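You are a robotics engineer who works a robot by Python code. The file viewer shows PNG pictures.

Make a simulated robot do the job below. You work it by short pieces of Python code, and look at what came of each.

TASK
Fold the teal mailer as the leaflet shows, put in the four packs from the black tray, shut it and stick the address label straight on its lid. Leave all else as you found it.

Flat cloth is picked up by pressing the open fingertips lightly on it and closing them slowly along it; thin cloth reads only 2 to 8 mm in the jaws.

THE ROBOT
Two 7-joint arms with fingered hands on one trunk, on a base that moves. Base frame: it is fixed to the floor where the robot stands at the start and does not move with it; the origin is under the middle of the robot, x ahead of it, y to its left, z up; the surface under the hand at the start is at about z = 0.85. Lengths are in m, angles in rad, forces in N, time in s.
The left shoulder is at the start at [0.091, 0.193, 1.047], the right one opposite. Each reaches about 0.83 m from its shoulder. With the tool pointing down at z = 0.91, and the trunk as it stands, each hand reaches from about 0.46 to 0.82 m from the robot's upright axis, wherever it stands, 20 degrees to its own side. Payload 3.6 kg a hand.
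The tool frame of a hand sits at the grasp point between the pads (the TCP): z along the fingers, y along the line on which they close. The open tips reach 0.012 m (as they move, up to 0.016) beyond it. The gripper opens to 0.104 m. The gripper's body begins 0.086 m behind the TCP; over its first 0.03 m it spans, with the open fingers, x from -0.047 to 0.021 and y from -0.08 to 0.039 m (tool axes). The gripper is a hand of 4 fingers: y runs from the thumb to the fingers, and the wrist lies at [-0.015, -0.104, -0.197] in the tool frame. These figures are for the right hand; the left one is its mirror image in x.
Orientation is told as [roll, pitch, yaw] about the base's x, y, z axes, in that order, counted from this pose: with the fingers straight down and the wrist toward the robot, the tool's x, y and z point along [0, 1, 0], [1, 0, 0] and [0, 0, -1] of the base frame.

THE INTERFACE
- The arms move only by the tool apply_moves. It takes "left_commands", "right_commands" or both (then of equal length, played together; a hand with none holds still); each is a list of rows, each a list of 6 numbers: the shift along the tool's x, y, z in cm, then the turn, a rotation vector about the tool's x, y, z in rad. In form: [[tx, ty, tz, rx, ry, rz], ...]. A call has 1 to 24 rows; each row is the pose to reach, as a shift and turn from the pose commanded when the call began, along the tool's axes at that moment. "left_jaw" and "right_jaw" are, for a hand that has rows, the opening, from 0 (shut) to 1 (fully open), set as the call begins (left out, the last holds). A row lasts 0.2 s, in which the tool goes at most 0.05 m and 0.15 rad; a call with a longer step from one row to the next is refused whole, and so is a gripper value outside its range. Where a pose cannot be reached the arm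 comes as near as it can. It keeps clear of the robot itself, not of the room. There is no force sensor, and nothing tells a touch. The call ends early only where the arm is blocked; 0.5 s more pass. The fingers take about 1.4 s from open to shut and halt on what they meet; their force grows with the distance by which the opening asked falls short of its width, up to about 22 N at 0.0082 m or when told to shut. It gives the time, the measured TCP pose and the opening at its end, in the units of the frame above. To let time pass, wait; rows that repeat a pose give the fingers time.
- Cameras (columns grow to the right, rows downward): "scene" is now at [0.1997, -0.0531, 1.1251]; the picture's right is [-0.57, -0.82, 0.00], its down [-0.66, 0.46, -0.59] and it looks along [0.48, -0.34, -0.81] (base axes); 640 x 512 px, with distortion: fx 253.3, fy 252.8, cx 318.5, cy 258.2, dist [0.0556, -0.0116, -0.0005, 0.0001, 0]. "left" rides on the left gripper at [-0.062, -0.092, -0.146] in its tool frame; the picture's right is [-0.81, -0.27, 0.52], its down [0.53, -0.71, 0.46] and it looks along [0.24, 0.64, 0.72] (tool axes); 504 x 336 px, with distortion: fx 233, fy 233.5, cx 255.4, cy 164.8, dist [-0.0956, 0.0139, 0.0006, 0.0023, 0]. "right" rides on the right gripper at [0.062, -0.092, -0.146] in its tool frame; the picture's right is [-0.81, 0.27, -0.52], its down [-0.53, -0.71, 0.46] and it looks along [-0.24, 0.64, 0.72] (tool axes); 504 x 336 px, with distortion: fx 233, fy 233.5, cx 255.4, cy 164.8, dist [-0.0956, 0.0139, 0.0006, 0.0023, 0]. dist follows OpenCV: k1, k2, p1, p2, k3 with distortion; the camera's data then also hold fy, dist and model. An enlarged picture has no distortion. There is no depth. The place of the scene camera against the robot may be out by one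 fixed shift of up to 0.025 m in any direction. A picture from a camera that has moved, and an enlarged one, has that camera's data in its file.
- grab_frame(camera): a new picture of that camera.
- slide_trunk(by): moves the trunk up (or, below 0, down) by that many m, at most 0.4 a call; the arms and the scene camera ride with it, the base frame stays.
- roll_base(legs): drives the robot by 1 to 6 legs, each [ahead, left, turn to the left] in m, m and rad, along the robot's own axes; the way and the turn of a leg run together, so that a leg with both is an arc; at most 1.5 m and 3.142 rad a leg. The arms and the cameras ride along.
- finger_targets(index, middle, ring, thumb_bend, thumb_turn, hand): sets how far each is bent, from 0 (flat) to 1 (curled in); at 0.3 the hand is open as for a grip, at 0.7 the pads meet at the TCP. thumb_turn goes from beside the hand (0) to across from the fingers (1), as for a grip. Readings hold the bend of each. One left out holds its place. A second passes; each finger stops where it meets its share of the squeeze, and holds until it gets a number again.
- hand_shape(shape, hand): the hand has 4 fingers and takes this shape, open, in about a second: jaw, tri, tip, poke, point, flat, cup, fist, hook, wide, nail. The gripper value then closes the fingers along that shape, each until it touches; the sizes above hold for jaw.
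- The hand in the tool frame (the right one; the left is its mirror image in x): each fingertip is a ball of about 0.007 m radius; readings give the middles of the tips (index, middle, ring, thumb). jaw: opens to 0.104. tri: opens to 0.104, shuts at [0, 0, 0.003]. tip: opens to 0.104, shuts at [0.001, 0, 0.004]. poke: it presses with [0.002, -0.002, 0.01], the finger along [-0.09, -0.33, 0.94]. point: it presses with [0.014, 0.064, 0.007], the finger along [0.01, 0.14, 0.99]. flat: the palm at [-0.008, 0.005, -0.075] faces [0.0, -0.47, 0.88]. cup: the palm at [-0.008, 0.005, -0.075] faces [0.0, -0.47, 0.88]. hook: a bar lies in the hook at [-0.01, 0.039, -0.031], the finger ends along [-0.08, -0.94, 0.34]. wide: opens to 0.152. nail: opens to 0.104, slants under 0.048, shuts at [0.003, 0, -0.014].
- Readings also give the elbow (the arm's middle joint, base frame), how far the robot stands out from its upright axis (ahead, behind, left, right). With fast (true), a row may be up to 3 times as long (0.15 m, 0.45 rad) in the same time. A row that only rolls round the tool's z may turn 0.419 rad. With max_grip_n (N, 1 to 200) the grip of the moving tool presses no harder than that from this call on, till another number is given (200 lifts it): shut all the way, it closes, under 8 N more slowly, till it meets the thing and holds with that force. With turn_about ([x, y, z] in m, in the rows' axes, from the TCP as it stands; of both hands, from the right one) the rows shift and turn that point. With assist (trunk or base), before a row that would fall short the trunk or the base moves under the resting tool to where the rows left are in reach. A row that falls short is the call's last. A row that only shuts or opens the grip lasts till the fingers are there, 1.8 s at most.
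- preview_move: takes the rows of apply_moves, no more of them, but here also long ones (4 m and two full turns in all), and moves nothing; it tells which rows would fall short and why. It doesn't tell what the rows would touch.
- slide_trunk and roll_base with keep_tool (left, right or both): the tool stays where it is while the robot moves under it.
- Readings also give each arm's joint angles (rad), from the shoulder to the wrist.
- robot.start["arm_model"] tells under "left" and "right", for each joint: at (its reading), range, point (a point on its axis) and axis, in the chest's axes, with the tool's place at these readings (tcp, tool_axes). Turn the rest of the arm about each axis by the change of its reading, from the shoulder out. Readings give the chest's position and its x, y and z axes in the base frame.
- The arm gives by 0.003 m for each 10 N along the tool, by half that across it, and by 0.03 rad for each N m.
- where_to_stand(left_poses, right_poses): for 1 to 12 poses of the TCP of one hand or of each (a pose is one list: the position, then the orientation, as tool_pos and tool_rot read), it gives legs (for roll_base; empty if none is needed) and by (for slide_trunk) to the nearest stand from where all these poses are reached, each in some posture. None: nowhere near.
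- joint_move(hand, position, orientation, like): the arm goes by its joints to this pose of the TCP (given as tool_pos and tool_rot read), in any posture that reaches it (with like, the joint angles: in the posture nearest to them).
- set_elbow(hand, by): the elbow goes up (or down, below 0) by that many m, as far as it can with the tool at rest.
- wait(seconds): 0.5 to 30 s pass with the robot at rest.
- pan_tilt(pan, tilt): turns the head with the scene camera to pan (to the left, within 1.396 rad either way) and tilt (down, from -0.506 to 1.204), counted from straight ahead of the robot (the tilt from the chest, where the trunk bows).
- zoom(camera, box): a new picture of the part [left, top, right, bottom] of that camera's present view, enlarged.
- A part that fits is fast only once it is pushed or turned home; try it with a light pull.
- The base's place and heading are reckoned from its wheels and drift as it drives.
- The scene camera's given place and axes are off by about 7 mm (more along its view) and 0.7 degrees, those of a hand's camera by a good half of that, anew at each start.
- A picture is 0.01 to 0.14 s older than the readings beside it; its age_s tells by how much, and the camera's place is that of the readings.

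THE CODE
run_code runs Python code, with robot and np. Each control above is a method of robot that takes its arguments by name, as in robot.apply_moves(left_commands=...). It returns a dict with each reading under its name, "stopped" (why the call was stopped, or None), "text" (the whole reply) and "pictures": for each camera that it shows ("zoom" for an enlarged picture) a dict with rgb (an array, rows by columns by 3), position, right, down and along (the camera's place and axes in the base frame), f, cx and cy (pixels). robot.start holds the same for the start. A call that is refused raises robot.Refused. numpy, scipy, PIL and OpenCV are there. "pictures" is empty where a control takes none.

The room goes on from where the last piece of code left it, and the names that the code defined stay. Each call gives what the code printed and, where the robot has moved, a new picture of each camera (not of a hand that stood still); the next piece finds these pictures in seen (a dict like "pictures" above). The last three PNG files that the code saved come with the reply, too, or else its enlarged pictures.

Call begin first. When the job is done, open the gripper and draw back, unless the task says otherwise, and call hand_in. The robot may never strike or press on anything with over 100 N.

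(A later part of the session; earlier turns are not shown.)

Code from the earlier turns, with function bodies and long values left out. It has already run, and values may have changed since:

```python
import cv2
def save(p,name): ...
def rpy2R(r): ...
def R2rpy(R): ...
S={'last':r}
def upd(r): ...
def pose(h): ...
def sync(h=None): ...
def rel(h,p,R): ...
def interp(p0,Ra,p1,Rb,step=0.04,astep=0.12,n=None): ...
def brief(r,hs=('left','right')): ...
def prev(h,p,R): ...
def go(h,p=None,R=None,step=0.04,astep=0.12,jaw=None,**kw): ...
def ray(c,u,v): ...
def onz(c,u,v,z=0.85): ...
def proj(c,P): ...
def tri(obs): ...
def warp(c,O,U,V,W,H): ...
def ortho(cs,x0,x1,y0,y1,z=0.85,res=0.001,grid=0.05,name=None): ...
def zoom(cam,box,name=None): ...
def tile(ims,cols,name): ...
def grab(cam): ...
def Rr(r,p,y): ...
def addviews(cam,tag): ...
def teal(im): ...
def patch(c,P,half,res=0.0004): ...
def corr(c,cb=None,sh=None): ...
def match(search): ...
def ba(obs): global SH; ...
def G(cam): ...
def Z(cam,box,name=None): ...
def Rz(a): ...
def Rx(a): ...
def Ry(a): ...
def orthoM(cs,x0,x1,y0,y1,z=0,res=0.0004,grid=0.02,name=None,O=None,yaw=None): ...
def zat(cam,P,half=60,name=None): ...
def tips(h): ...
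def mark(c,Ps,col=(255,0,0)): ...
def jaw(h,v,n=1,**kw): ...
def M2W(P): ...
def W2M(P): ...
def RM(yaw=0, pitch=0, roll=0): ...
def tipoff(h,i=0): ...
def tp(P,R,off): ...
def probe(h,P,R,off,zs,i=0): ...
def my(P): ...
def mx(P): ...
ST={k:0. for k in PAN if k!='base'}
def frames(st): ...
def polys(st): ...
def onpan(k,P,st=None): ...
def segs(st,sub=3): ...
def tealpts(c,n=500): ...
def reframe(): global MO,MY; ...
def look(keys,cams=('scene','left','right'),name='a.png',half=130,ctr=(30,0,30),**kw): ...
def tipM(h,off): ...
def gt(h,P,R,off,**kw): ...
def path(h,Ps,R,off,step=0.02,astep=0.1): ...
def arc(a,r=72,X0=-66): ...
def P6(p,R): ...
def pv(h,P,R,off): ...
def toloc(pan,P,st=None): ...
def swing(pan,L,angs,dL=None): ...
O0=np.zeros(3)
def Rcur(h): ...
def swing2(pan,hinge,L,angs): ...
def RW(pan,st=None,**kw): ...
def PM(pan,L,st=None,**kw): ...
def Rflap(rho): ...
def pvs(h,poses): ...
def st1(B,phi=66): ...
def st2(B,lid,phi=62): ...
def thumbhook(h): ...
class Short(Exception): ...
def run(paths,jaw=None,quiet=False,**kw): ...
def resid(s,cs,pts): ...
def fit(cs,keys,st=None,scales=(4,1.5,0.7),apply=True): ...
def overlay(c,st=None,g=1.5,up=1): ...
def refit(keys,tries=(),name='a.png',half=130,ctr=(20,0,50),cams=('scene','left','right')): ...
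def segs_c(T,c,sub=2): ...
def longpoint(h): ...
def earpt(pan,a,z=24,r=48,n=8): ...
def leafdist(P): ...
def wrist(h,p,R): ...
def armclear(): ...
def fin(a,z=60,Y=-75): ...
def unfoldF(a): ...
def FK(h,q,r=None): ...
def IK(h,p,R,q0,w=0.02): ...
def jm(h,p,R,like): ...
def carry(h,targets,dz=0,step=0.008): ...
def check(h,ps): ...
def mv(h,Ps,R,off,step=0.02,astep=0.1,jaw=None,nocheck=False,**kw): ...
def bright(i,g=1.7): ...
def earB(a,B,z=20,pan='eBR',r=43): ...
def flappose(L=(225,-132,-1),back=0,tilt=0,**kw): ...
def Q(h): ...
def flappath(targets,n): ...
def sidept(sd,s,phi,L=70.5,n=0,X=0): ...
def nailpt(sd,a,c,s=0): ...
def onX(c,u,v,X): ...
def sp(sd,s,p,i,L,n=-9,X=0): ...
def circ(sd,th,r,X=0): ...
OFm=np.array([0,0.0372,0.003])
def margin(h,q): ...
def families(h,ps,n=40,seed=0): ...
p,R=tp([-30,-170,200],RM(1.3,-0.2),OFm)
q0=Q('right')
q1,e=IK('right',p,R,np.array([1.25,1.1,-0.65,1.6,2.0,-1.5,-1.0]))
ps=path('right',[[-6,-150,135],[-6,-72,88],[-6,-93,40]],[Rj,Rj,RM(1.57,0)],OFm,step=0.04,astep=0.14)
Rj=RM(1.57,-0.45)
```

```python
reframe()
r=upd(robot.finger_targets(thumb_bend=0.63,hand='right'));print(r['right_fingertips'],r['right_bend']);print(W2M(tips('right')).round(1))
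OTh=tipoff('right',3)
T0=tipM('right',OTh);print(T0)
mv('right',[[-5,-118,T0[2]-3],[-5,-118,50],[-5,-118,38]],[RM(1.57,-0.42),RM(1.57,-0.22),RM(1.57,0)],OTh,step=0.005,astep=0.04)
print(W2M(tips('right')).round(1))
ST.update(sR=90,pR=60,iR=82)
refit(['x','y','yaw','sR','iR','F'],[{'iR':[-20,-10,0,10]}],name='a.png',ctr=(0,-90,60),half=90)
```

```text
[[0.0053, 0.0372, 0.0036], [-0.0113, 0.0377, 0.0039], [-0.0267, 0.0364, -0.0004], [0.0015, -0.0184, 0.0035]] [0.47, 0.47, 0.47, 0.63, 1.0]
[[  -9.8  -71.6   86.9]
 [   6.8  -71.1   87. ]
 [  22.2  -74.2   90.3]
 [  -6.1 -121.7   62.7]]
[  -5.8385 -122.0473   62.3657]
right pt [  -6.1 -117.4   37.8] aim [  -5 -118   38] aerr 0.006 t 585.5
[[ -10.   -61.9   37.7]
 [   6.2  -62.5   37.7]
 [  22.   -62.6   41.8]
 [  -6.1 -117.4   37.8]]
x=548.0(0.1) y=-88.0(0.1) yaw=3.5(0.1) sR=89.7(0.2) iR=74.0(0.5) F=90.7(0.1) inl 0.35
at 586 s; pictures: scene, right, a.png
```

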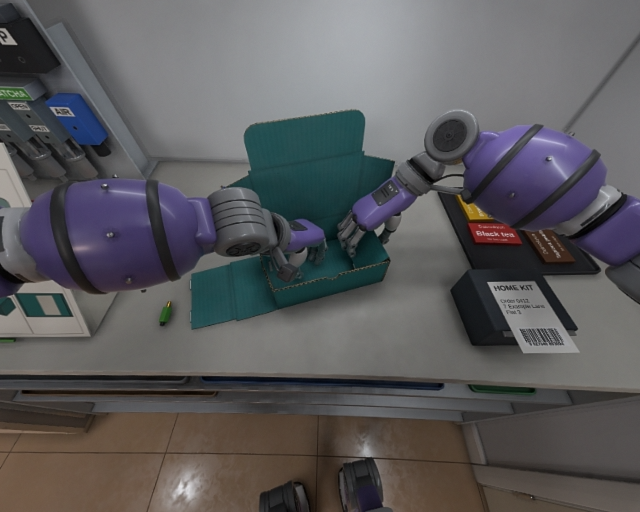

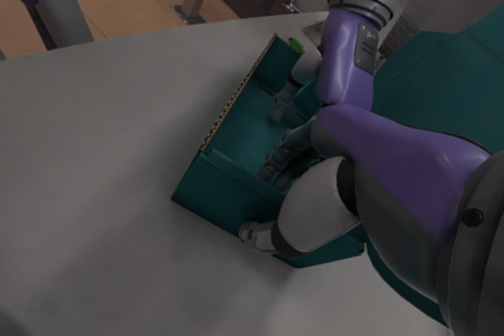

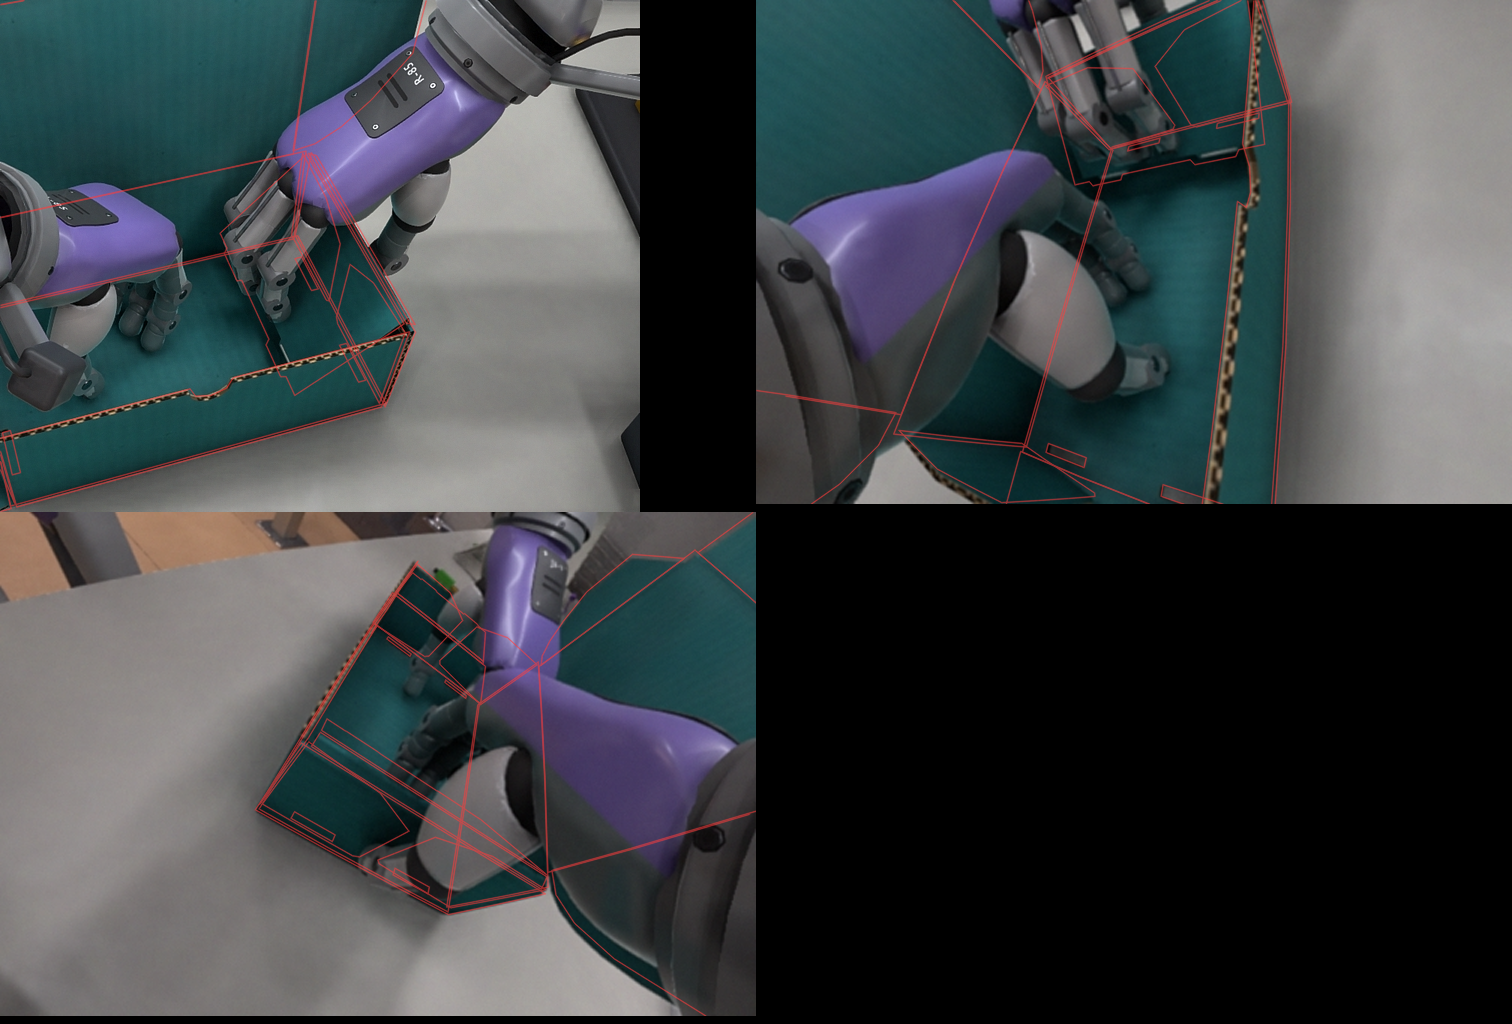

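```python
reframe()
r=upd(robot.finger_targets(index=0.61,middle=0.61,ring=0.60,hand='right'));print(r['right_bend']);print(W2M(tips('right')).round(1))
c1=zat('left',M2W([0,-95,15]),75);
r=upd(robot.finger_targets(index=0.74,middle=0.74,ring=0.74,hand='right'));print(r['right_bend']);print(W2M(tips('right')).round(1))
c2=zat('left',M2W([0,-95,15]),75);c3=zat('scene',M2W([0,-100,35]),50);c4=zat('right',M2W([-60,-105,60]),50)
tile([bright(c1,2.5),bright(c2,2.5),bright(c3,2),bright(c4,2.5)],2,'a.png')
```

```text
[0.54, 0.54, 0.59, 0.6, 1.0]
[[  -8.8  -71.2   35.3]
 [   7.5  -71.4   35.8]
 [  25.1  -76.5   39.8]
 [  -5.2 -114.5   39.8]]
[0.7, 0.71, 0.67, 0.58, 1.0]
[[ -10.1  -86.2   39.1]
 [   7.1  -86.5   42.1]
 [  25.5  -85.3   40.1]
 [  -3.6 -117.1   40.1]]
at 588 s; pictures: scene, right, a.png
```

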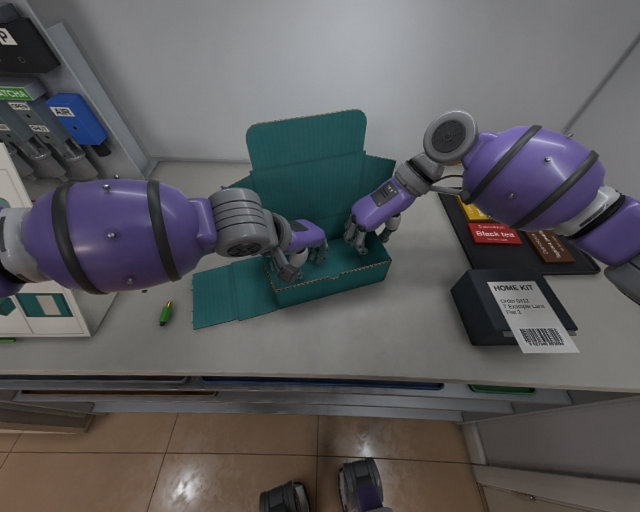

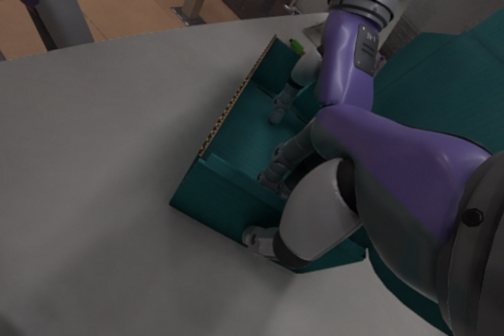

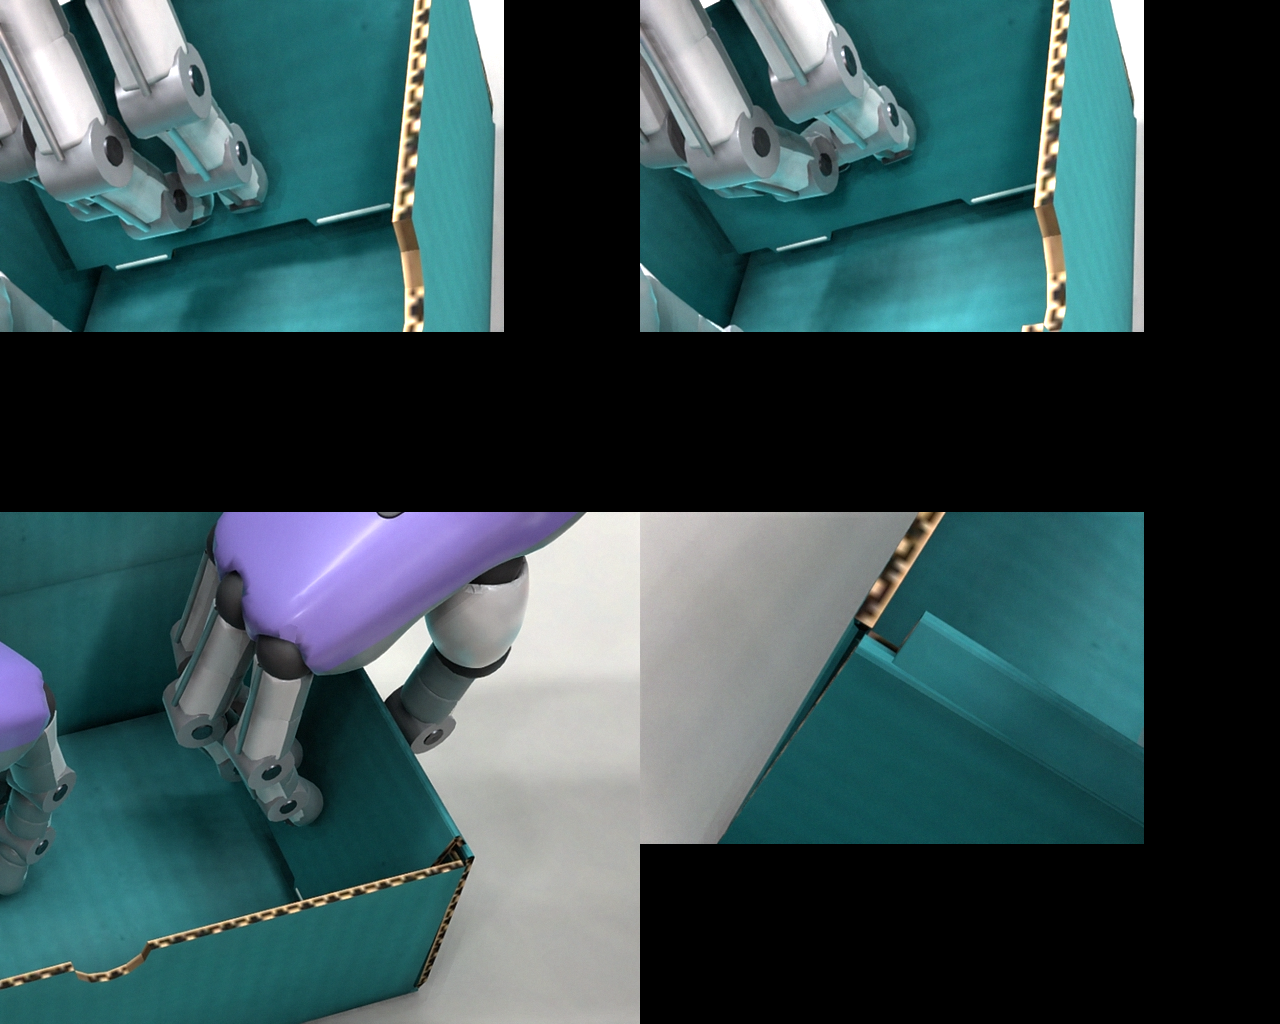

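```python
r=upd(robot.wait(seconds=1));print(r['right_bend']);print(W2M(tips('right')).round(1))
r=upd(robot.finger_targets(index=0.85,middle=0.85,ring=0.85,thumb_bend=0.68,hand='right'));r=upd(robot.wait(seconds=0.7));print(r['right_bend']);print(W2M(tips('right')).round(1),W2M(pose('right')[0]).round(1))
c2=zat('left',M2W([0,-95,15]),75);c3=zat('scene',M2W([0,-100,35]),50);c4=zat('right',M2W([-60,-105,60]),50)
ST.update(sR=90,pR=85,iR=85)
tile([bright(c2,2.5),overlay(c2,g=2.5),bright(c3,2),bright(c4,2.5)],2,'a.png')
```

```text
[0.7, 0.71, 0.67, 0.59, 1.0]
[[ -10.3  -87.8   40.5]
 [   8.4  -88.5   41. ]
 [  26.2  -88.1   38.8]
 [  -3.6 -117.9   40. ]]
[0.71, 0.72, 0.7, 0.7, 1.0]
[[  -9.1  -89.5   41.8]
 [   7.9  -89.    43.8]
 [  23.8  -90.5   41.6]
 [  -2.8 -116.6   37.6]] [ -2.9 -96.4  42.5]
at 591 s; pictures: scene, a.png
```

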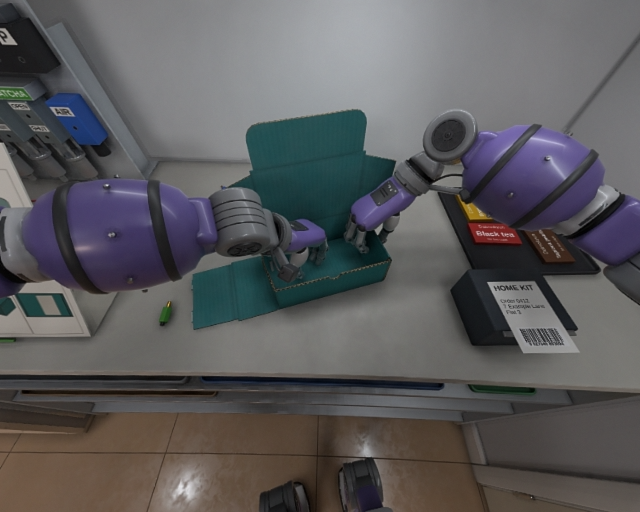

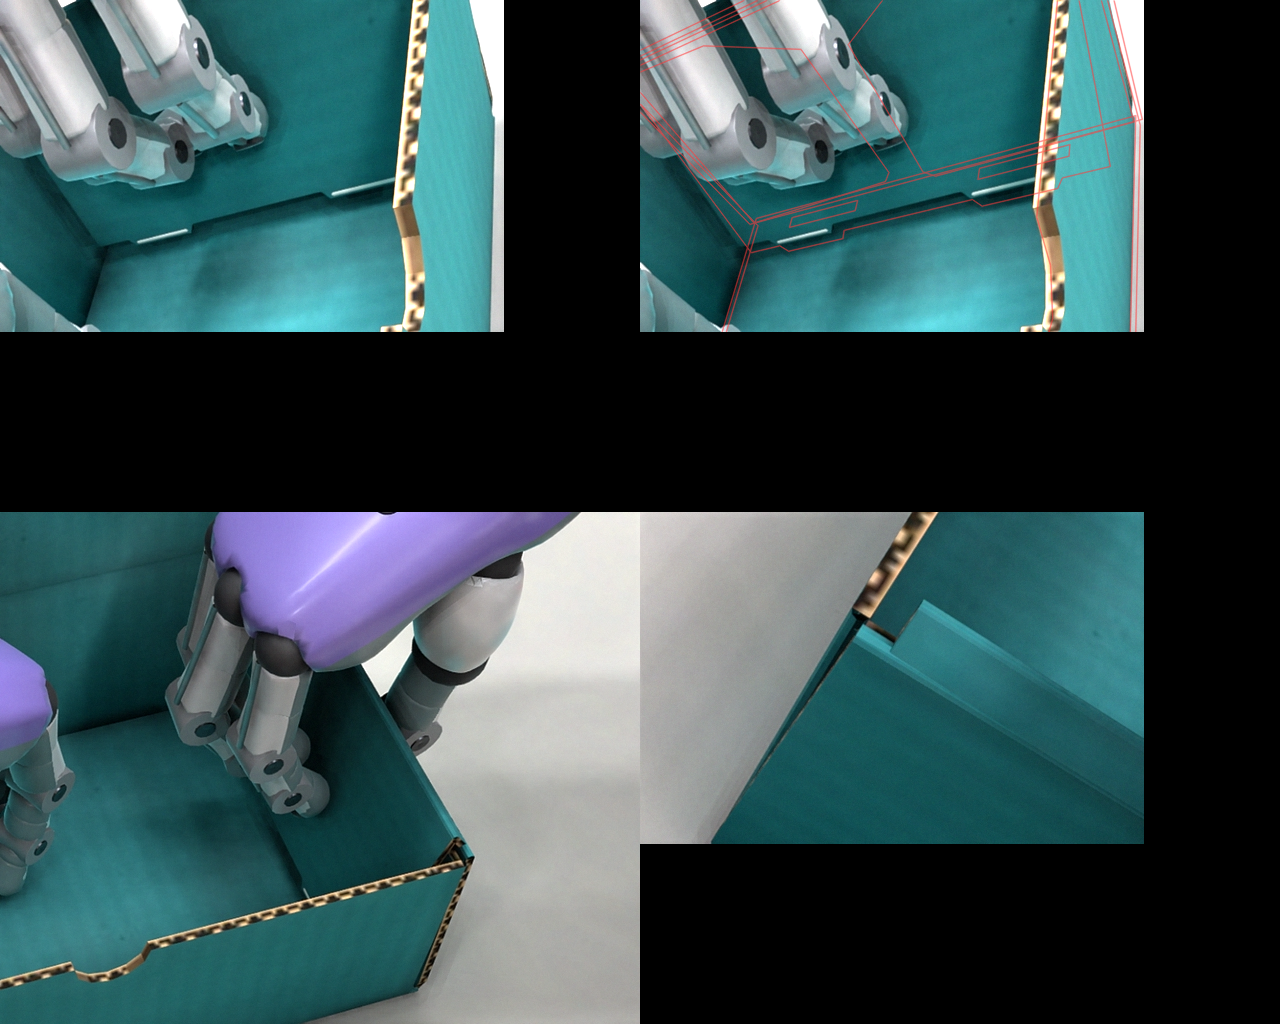

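```python
r=upd(robot.finger_targets(index=0.63,middle=0.63,ring=0.62,thumb_bend=0.6,hand='right'));r=upd(robot.wait(seconds=0.5));print(r['right_bend']);print(W2M(tips('right')).round(1))
P=tipM('right',O0);print(P)
mv('right',[[-6,-101,19]],RM(1.57,0),O0,step=0.005)
print(W2M(tips('right')).round(1))
r=jaw('right',0.0,n=3,max_grip_n=200);r=upd(robot.wait(seconds=0.7));print(r['right_bend'],r['right_finger_gap']);print(W2M(tips('right')).round(1))
c2=zat('left',M2W([0,-95,15]),75);c3=zat('scene',M2W([0,-100,35]),50);c4=zat('right',M2W([-60,-105,60]),50)
ST.update(sR=90,pR=90,iR=90)
tile([bright(c2,2.5),overlay(c2,g=2.5),bright(c3,2),bright(c4,2.5)],2,'a.png')
```

```text
[0.63, 0.67, 0.62, 0.52, 1.0]
[[  -9.1  -81.9   39.8]
 [   7.8  -84.6   43.2]
 [  23.9  -83.    38.3]
 [  -2.  -133.6   37.5]]
[ -3.1296 -99.1054  41.5   ]
right pt [  -5.6 -100.7   19.2] aim [  -6 -101   19] aerr 0.009 t 594.4
[[ -11.8  -81.2   17.9]
 [   5.8  -82.1   20.6]
 [  18.3  -82.    19.8]
 [  -4.9 -133.9   15.9]]
[0.64, 0.64, 0.64, 0.65, 1.0] 0.019
[[ -12.9  -87.1   13. ]
 [   3.9  -85.7   13.7]
 [  22.3  -86.1   16.2]
 [  -6.5 -112.7   15.1]]
at 597 s; pictures: scene, right, a.png
```

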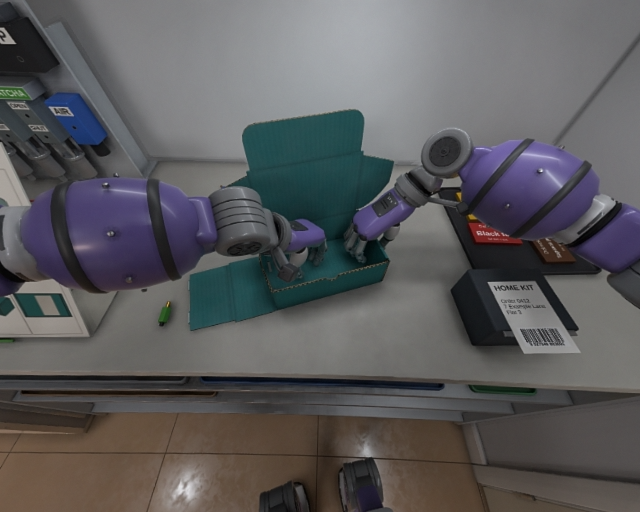

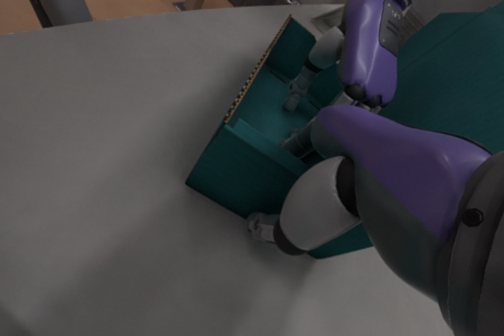

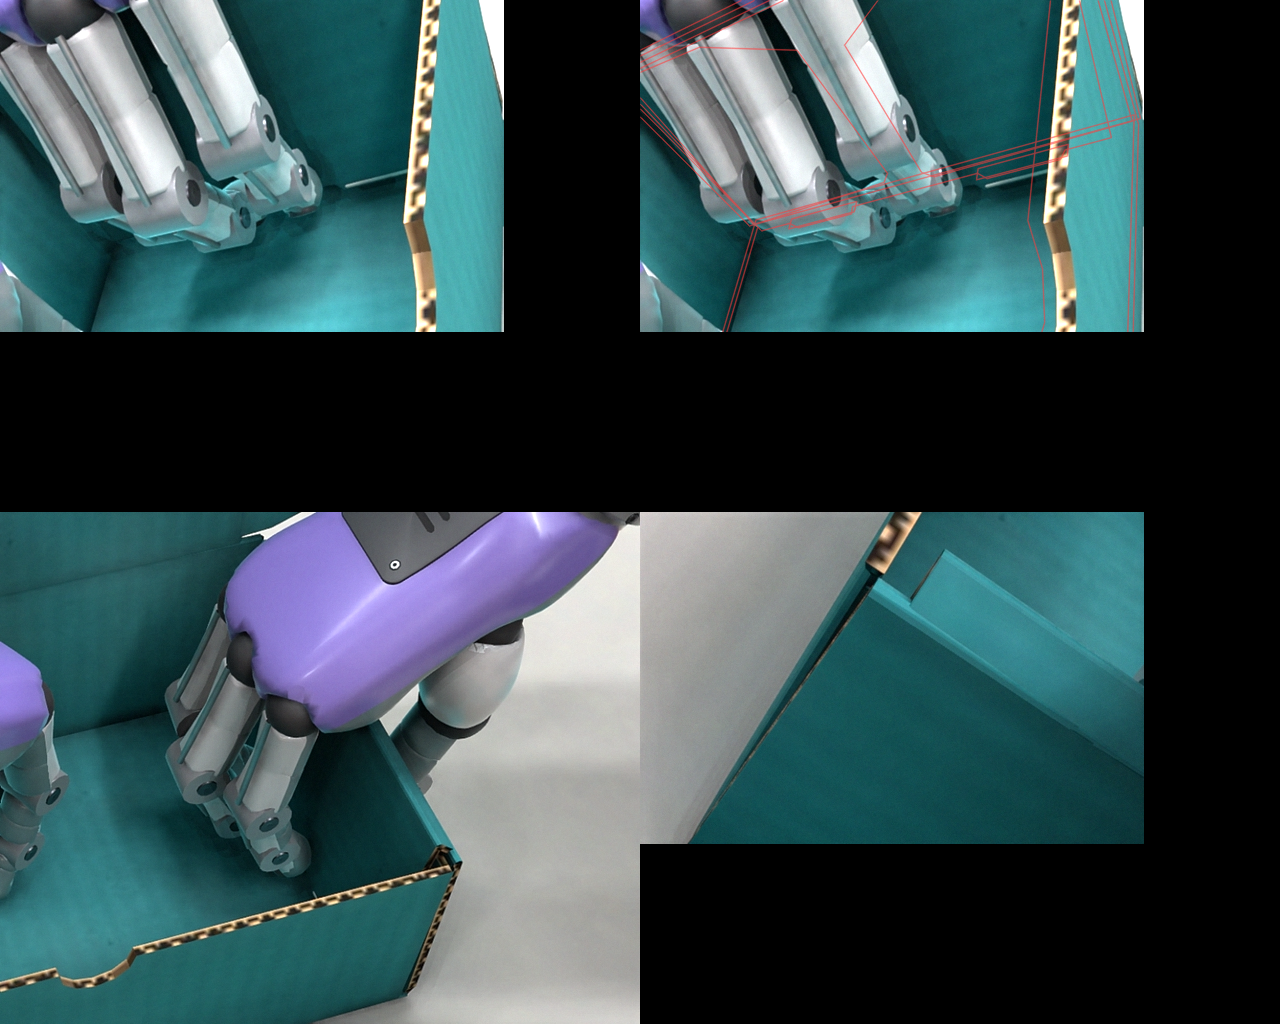

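```python
refit(['x','y','yaw','F','B','lid','dR'],name='b.png',ctr=(0,-50,60),half=110);reframe()
print(W2M(tips('right')).round(1))
c2=zat('left',M2W([-30,-99,2]),30);c3=zat('scene',M2W([-55,-103,65]),20)
tile([cv2.resize(bright(c2,3),None,fx=1.5,fy=1.5),overlay(c2,g=3,up=1.5),bright(c3,2),overlay(c3,g=2)],2,'a.png')
```

```text
x=546.3(0.1) y=-87.7(0.1) yaw=3.6(0.1) F=90.7(0.1) B=84.8(0.4) lid=3.9(0.8) dR=-1.2(1.0) inl 0.35
[[ -11.4  -87.5   13. ]
 [   5.5  -86.2   13.7]
 [  23.9  -86.5   16.2]
 [  -5.  -113.    15.1]]
at 597 s; pictures: b.png, a.png
```

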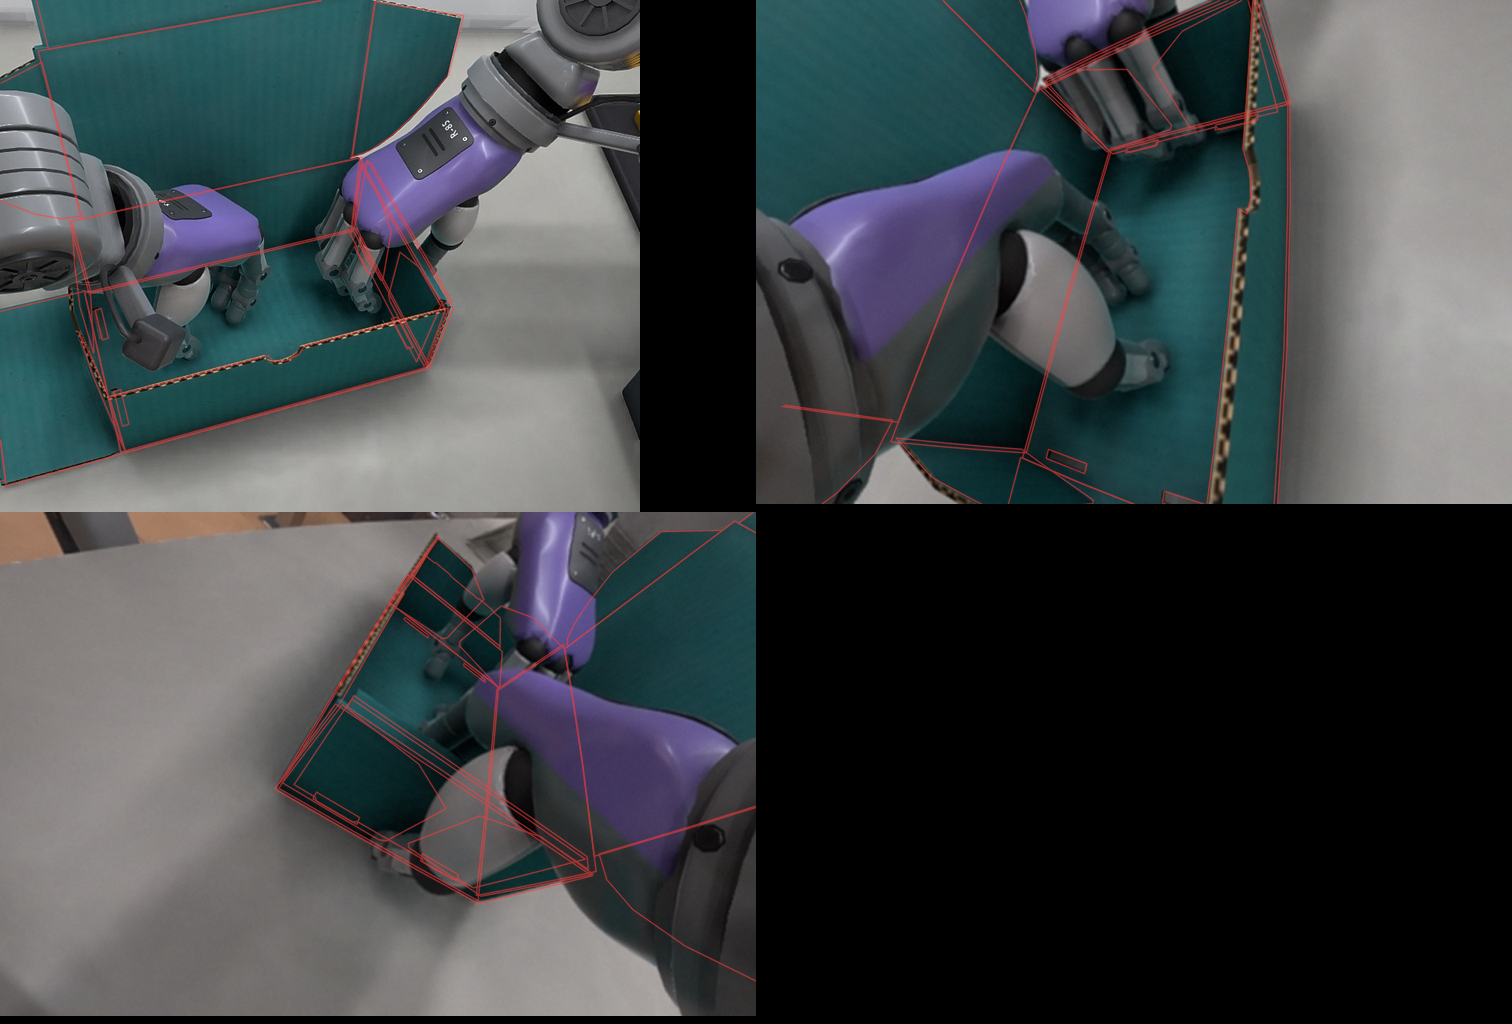

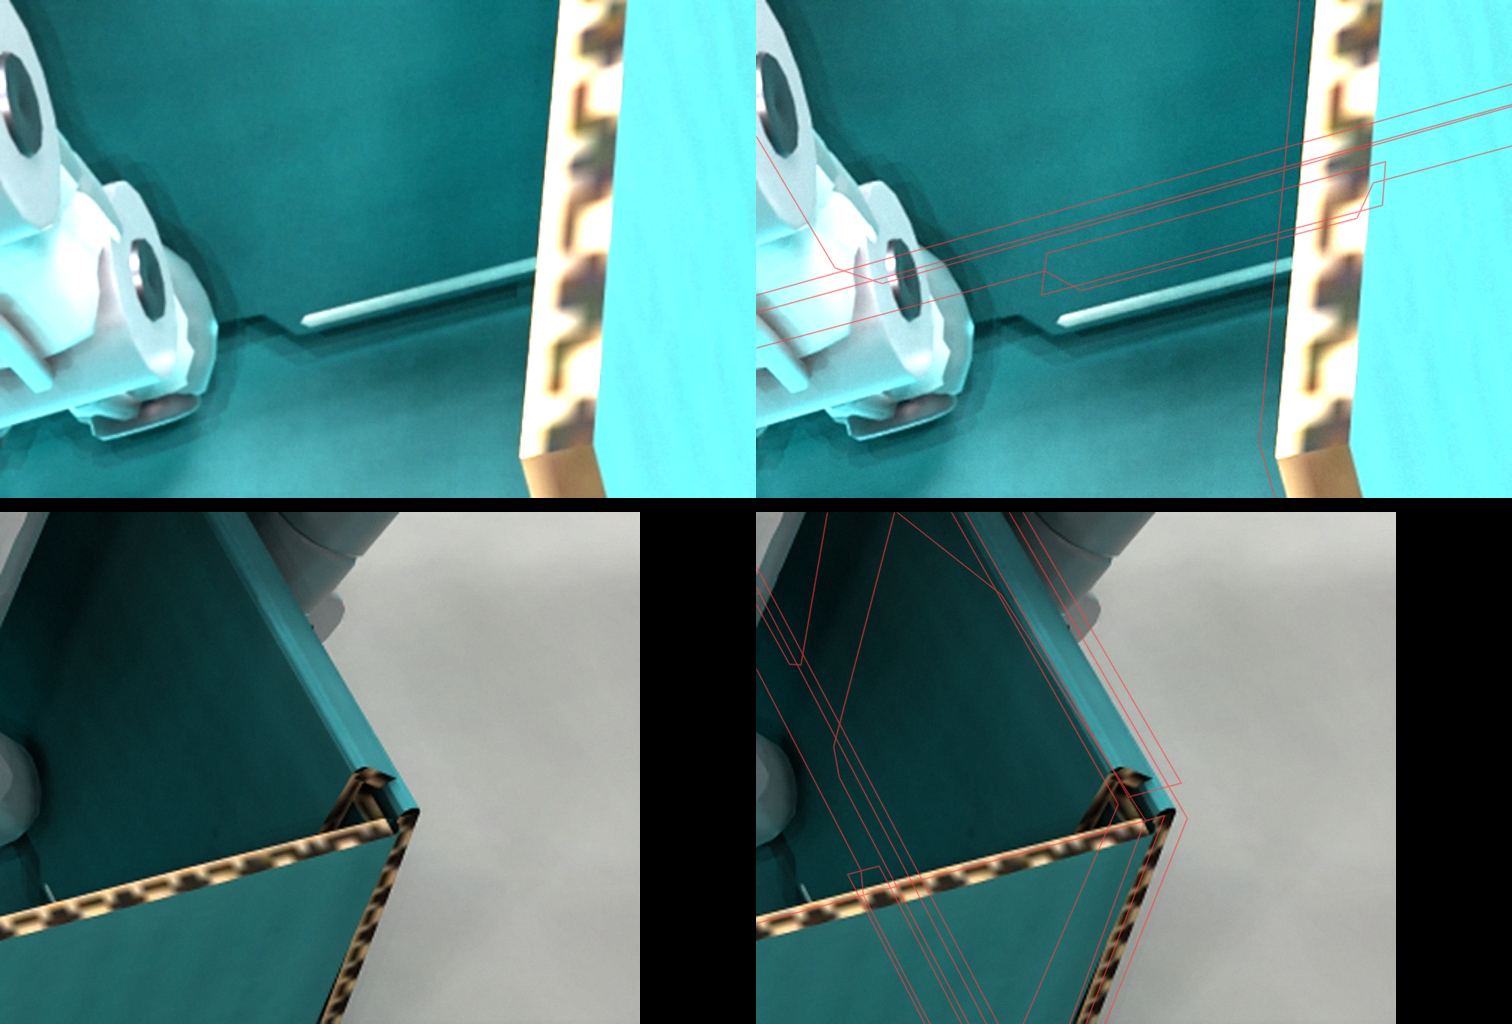

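```python
def gapinfo(h='right'):
    t=W2M(tips(h));print('tips Y',t[:,1].round(1),'Z',t[:,2].round(1),'d',(np.abs(t[:3,1]-t[3,1])).round(1),S['last'][h+'_bend'],S['last'][h+'_finger_gap'])
gapinfo()
upd(robot.wait(seconds=2));gapinfo()
print(S['last']['text'])
c2=zat('left',M2W([-30,-99,2]),30);c3=zat('scene',M2W([-20,-103,50]),40);c4=zat('right',M2W([-20,-108,45]),130)
tile([bright(c2,3),bright(c3,2),cv2.resize(bright(c4,2.5),None,fx=1.3,fy=1.3)],2,'a.png')
```

```text
tips Y [ -87.5  -86.2  -86.5 -113. ] Z [13.  13.7 16.2 15.1] d [25.6 26.9 26.5] [0.64, 0.64, 0.64, 0.65, 1.0] 0.019
tips Y [ -88.6  -86.8  -87.1 -113. ] Z [13.3 13.9 16.5 15.3] d [24.5 26.3 25.9] [0.65, 0.64, 0.64, 0.66, 1.0] 0.0184
time_s: 599.2
left_tool_pos: [0.547, -0.0578, 0.8658]
left_tool_rot: [-0.001, 0.005, -0.944]
left_finger_gap: 0.0311
left_shape: jaw
left_bend: [0.58, 0.58, 0.58, 0.58, 1.0]
left_fingertips: [[-0.0062, 0.0229, 0.0038], [0.0106, 0.023, 0.0041], [0.0283, 0.0232, -0.0006], [-0.0012, -0.0233, 0.0034]]
left_joint angles: [1.759, 0.463, -1.744, 1.836, 0.897, -0.817, 0.667]
left_elbow: [0.4305, 0.306, 1.1274]
right_tool_pos: [0.5484, -0.191, 0.8669]
right_tool_rot: [-0.002, 0.005, 1.634]
right_finger_gap: 0.0184
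right_shape: jaw
right_bend: [0.65, 0.64, 0.64, 0.66, 1.0]
right_fingertips: [[0.007, 0.0147, 0.003], [-0.0104, 0.0165, 0.0024], [-0.0273, 0.0161, -0.0001], [0.0006, -0.0098, 0.0011]]
right_joint angles: [1.171, 0.885, -0.829, 1.632, 1.662, -1.342, -1.145]
right_elbow: [0.3117, -0.4206, 1.0609]
trunk travel left (down, up): [-0.437, 0.1]
robot x, y, heading: [0.0887, -0.0014, 0.002]
stands out: [0.53, 0.26, 0.368, 0.498]
chest position: [0.131, 0.001, 1.2145]
chest axes: [[0.9084, 0.0023, -0.4181], [-0.0024, 1.0, 0.0002], [0.4181, 0.0008, 0.9084]]
head pan, tilt: [-0.248, 0.949]
at 599 s; pictures: scene, a.png
```

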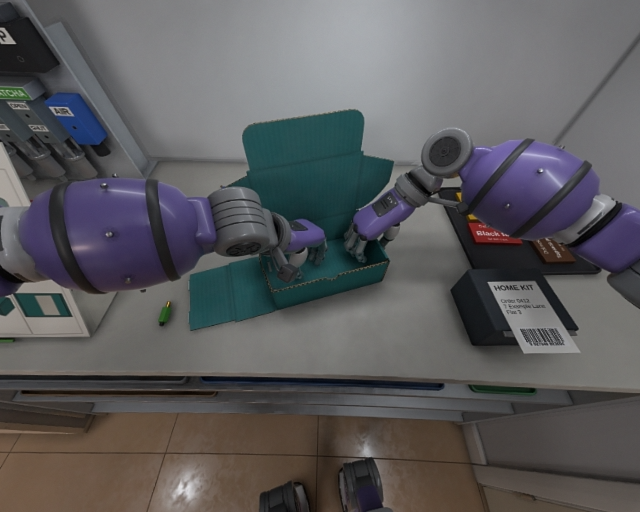

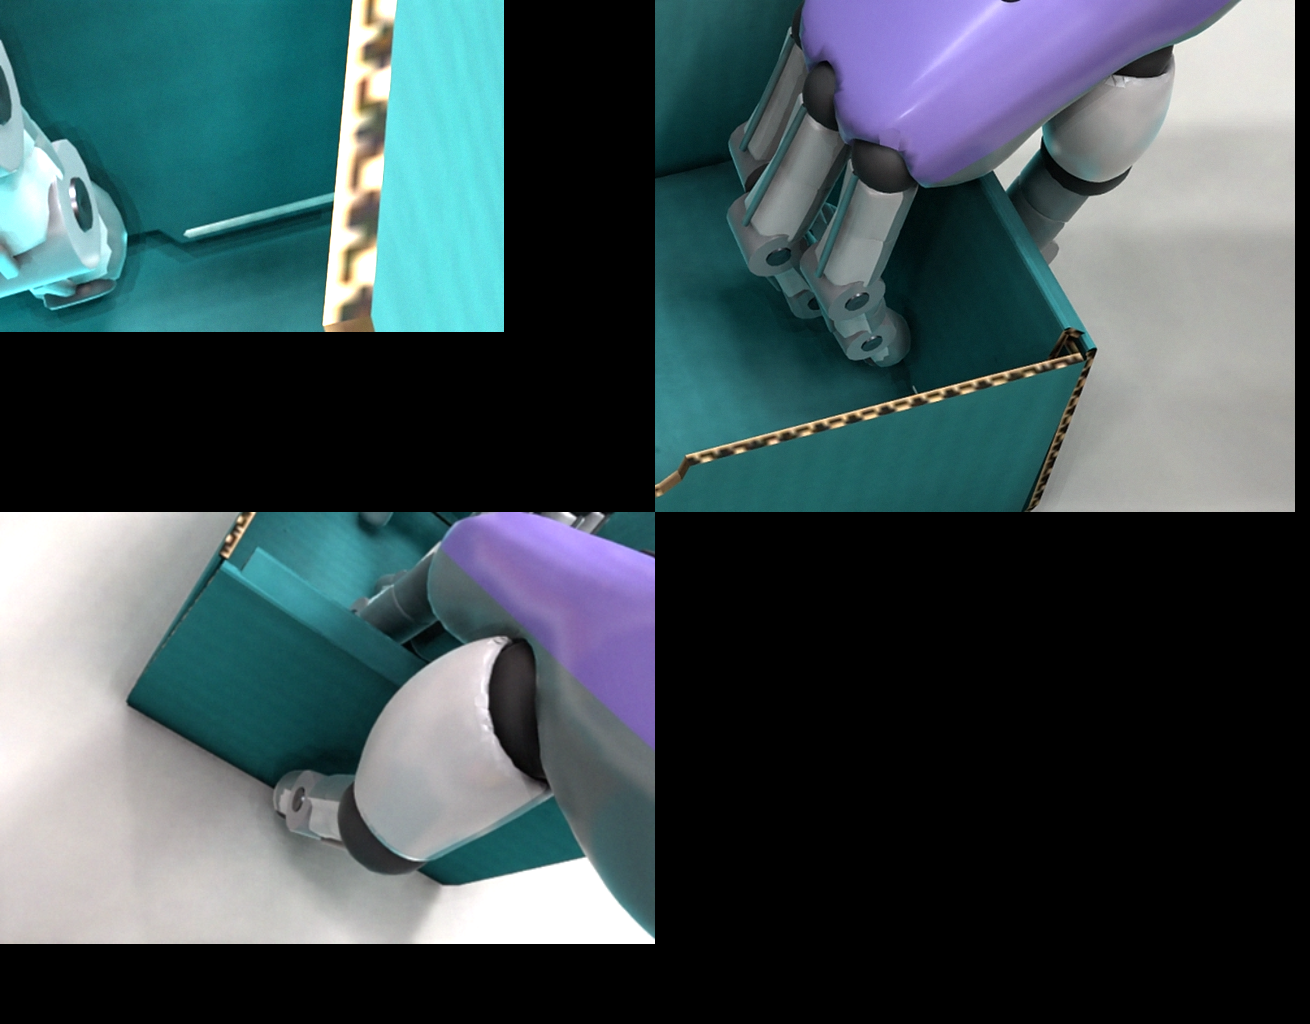

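```python
mid=np.array([0,0.003,0.002]);P=tipM('right',mid);print(P)
mv('right',[P],RM(1.57,-0.16),mid,astep=0.04);gapinfo()
upd(robot.wait(seconds=0.5));gapinfo()
def tabview(sd='R',name='a.png'):
    sg=-1 if sd=='R' else 1;oth='left' if sd=='R' else 'right';own='right' if sd=='R' else 'left'
    c2=zat(oth,M2W([-20,sg*99,2]),45);c3=zat('scene',M2W([-20,sg*103,50]),40);c4=zat(own,M2W([-50,sg*108,60]),50)
    tile([cv2.resize(bright(c2,3),None,fx=1.3,fy=1.3),overlay(c2,g=3,up=1.3),bright(c3,2),cv2.resize(bright(c4,2.5),None,fx=1.3,fy=1.3)],2,name)
tabview()
```

```text
[ -4.5007 -98.3848  17.    ]
right pt [  -5.3 -101.2   15.3] aim [ -4.5 -98.4  17. ] aerr 0.010 t 600.6
tips Y [ -89.7  -87.8  -89.4 -113.5] Z [15.3 16.9 18.3 14.1] d [23.8 25.7 24. ] [0.65, 0.65, 0.64, 0.66, 1.0] 0.0178
tips Y [ -89.7  -87.8  -89.4 -113.5] Z [15.3 16.9 18.3 14.1] d [23.8 25.7 24. ] [0.65, 0.65, 0.64, 0.66, 1.0] 0.0178
at 601 s; pictures: scene, right, a.png
```

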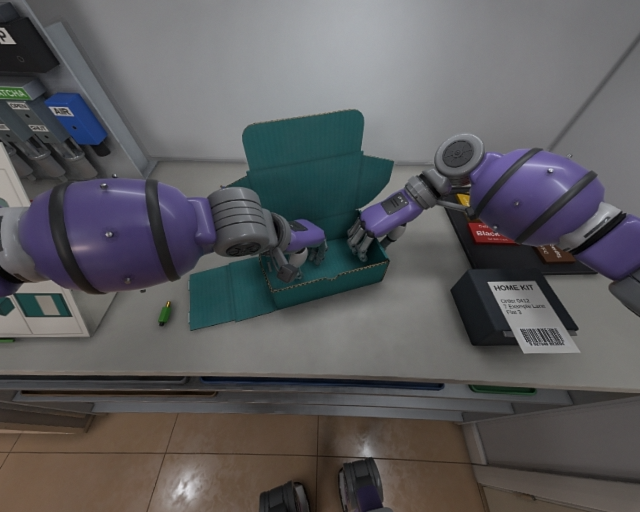

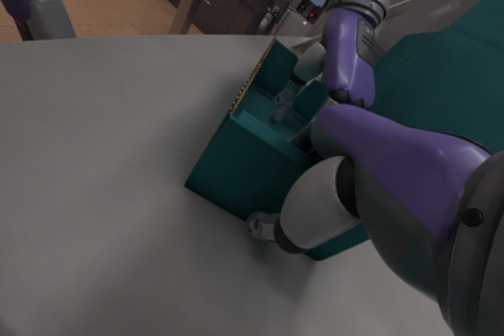

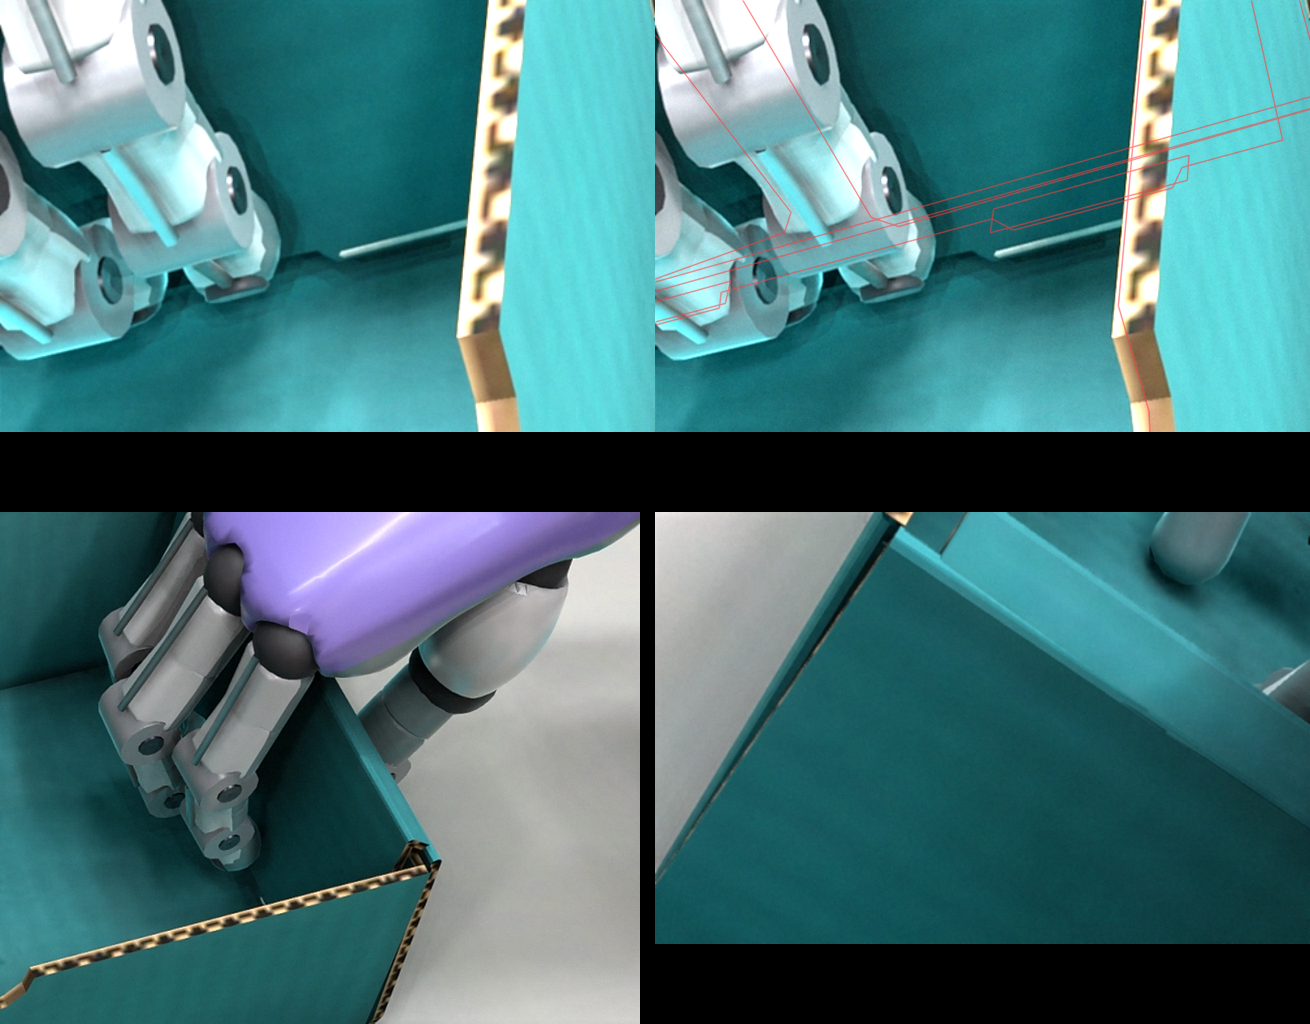

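```python
c3=zat('scene',M2W([-63,-105,70]),10);c5=zat('scene',M2W([-30,-97,2]),14);c4=zat('right',M2W([-60,-105,72]),30);c2=zat('left',M2W([-55,-103,72]),25)
tile([bright(c3,2.2),bright(c5,3),bright(c4,2.5),bright(c2,2.5)],2,'a.png')
for c in (c3,c5,c4,c2): print(c['rgb'].shape)
```

```text
(512, 640, 3)
(512, 640, 3)
(332, 504, 3)
(332, 504, 3)
at 601 s; pictures: a.png
```

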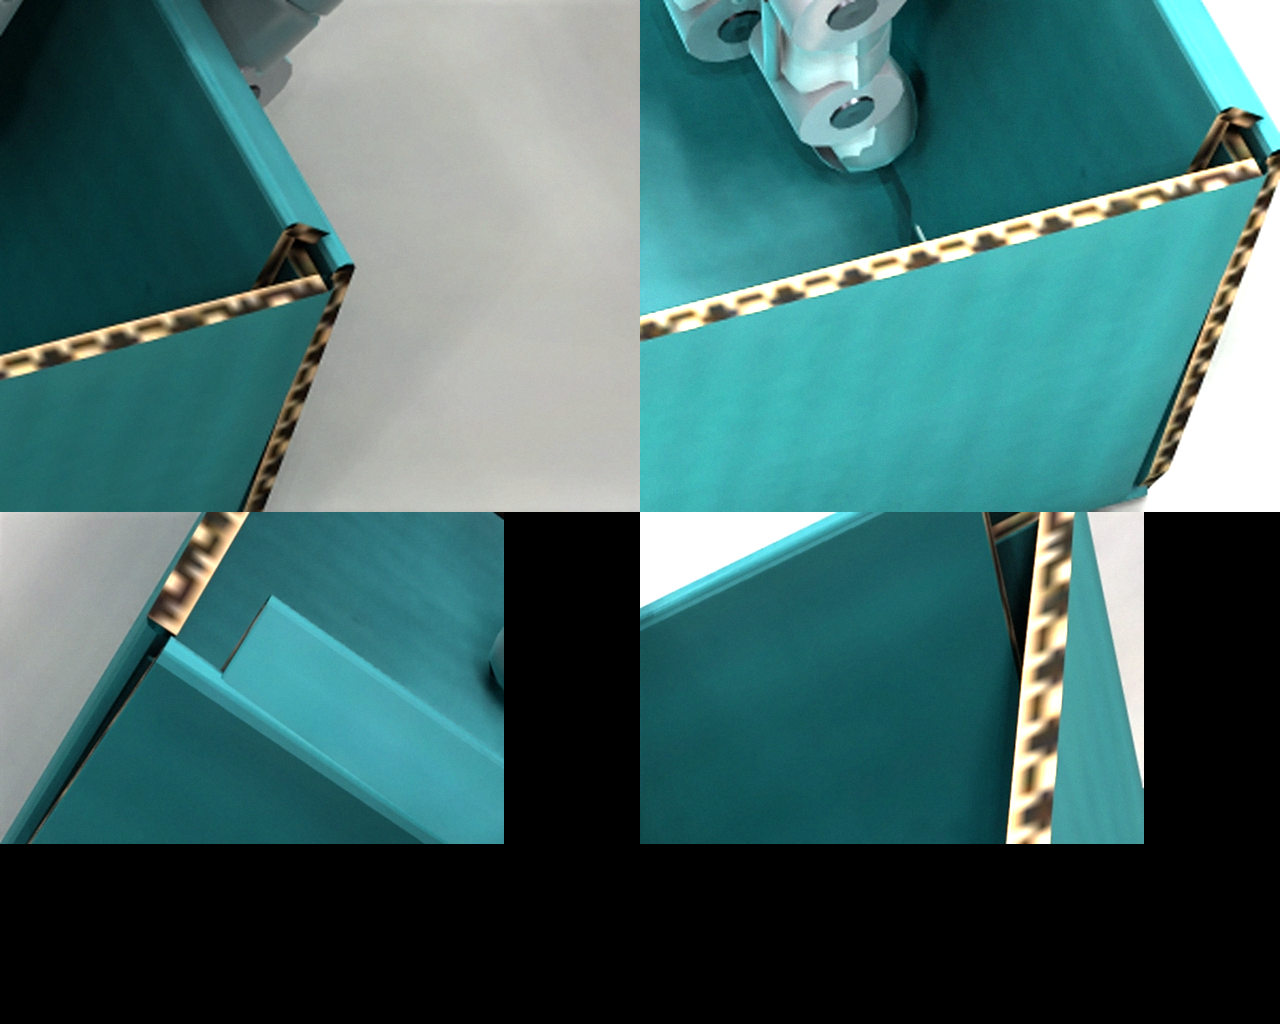

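```python
for n,c,uv,X in [('spine outer',c3,(325,234),-63.5),('spine inner',c3,(294,231),-63.5),('inner edge low',c3,(262,287),-63),('outer top',c3,(346,268),-67.5),('front top',c3,(325,283),-65.3),('ear top',c3,(299,249),-62),('outer bottom',c5,(1153-640,487),-67.5),('front bottom',c5,(1135-640,490),-66.5),('stripe end',c5,(918-640,228),-24)]:
    print(n,onX(c,*uv,X).round(1))
for n,uv,X in [('spine outer',(224,676-512),-63.5),('spine inner',(270,597-512),-63.5),('outer top',(163,648-512),-67.5),('front top',(163,627-512),-65.3)]:
    print('R',n,onX(c4,*uv,X).round(1))
print(W2M(c4['position']),W2M(c3['position']))
```

```text
spine outer [ -63.5 -103.1   75.9]
spine inner [-63.5 -98.9  78.2]
inner edge low [-63.  -97.8  67.5]
outer top [ -67.5 -103.9   74.6]
front top [ -65.3 -103.9   68.8]
ear top [ -62.  -101.8   71.7]
outer bottom [ -67.5 -104.5    4.2]
front bottom [ -66.5 -102.9    2.7]
stripe end [-24.  -92.5   4.2]
R spine outer [ -63.5 -119.7   80.1]
R spine inner [ -63.5 -113.5   82.6]
R outer top [ -67.5 -124.3   82.3]
R front top [-65.3 -54.5  39.2]
[ -71.8066 -214.6055  140.718 ] [-279.3617   93.0363  440.6149]
at 601 s; pictures: none, as the robot has not moved
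```

```python
P=tipM('right',mid);print(P,W2M(pose('right')[0]+pose('right')[1]@mid))
mv('right',[P+[0,-9,1]],RM(1.57,-0.16),mid,step=0.0015);gapinfo()
upd(robot.wait(seconds=0.5));gapinfo()
refit(['x','y','yaw'],name=None,ctr=(0,-50,60),half=110);reframe();gapinfo()
tabview()
```

```text
[ -4.5007 -98.3848  17.    ] [  -5.3299 -101.2214   15.2588]
right pt [  -4.4 -106.3   16.3] aim [  -4.5 -107.4   18. ] aerr 0.011 t 603.0
tips Y [ -94.8  -94.7  -94.8 -114.4] Z [16.6 18.1 20.6 16.1] d [19.5 19.6 19.6] [0.66, 0.66, 0.65, 0.67, 1.0] 0.0143
tips Y [ -94.9  -94.8  -94.9 -114.5] Z [16.6 18.1 20.6 16.1] d [19.5 19.6 19.5] [0.66, 0.66, 0.65, 0.67, 1.0] 0.0143
x=547.9(0.1) y=-86.7(0.1) yaw=3.4(0.0) inl 0.37
tips Y [ -95.9  -95.7  -95.8 -115.4] Z [16.6 18.1 20.6 16.1] d [19.5 19.7 19.6] [0.66, 0.66, 0.65, 0.67, 1.0] 0.0143
at 604 s; pictures: scene, right, a.png
```

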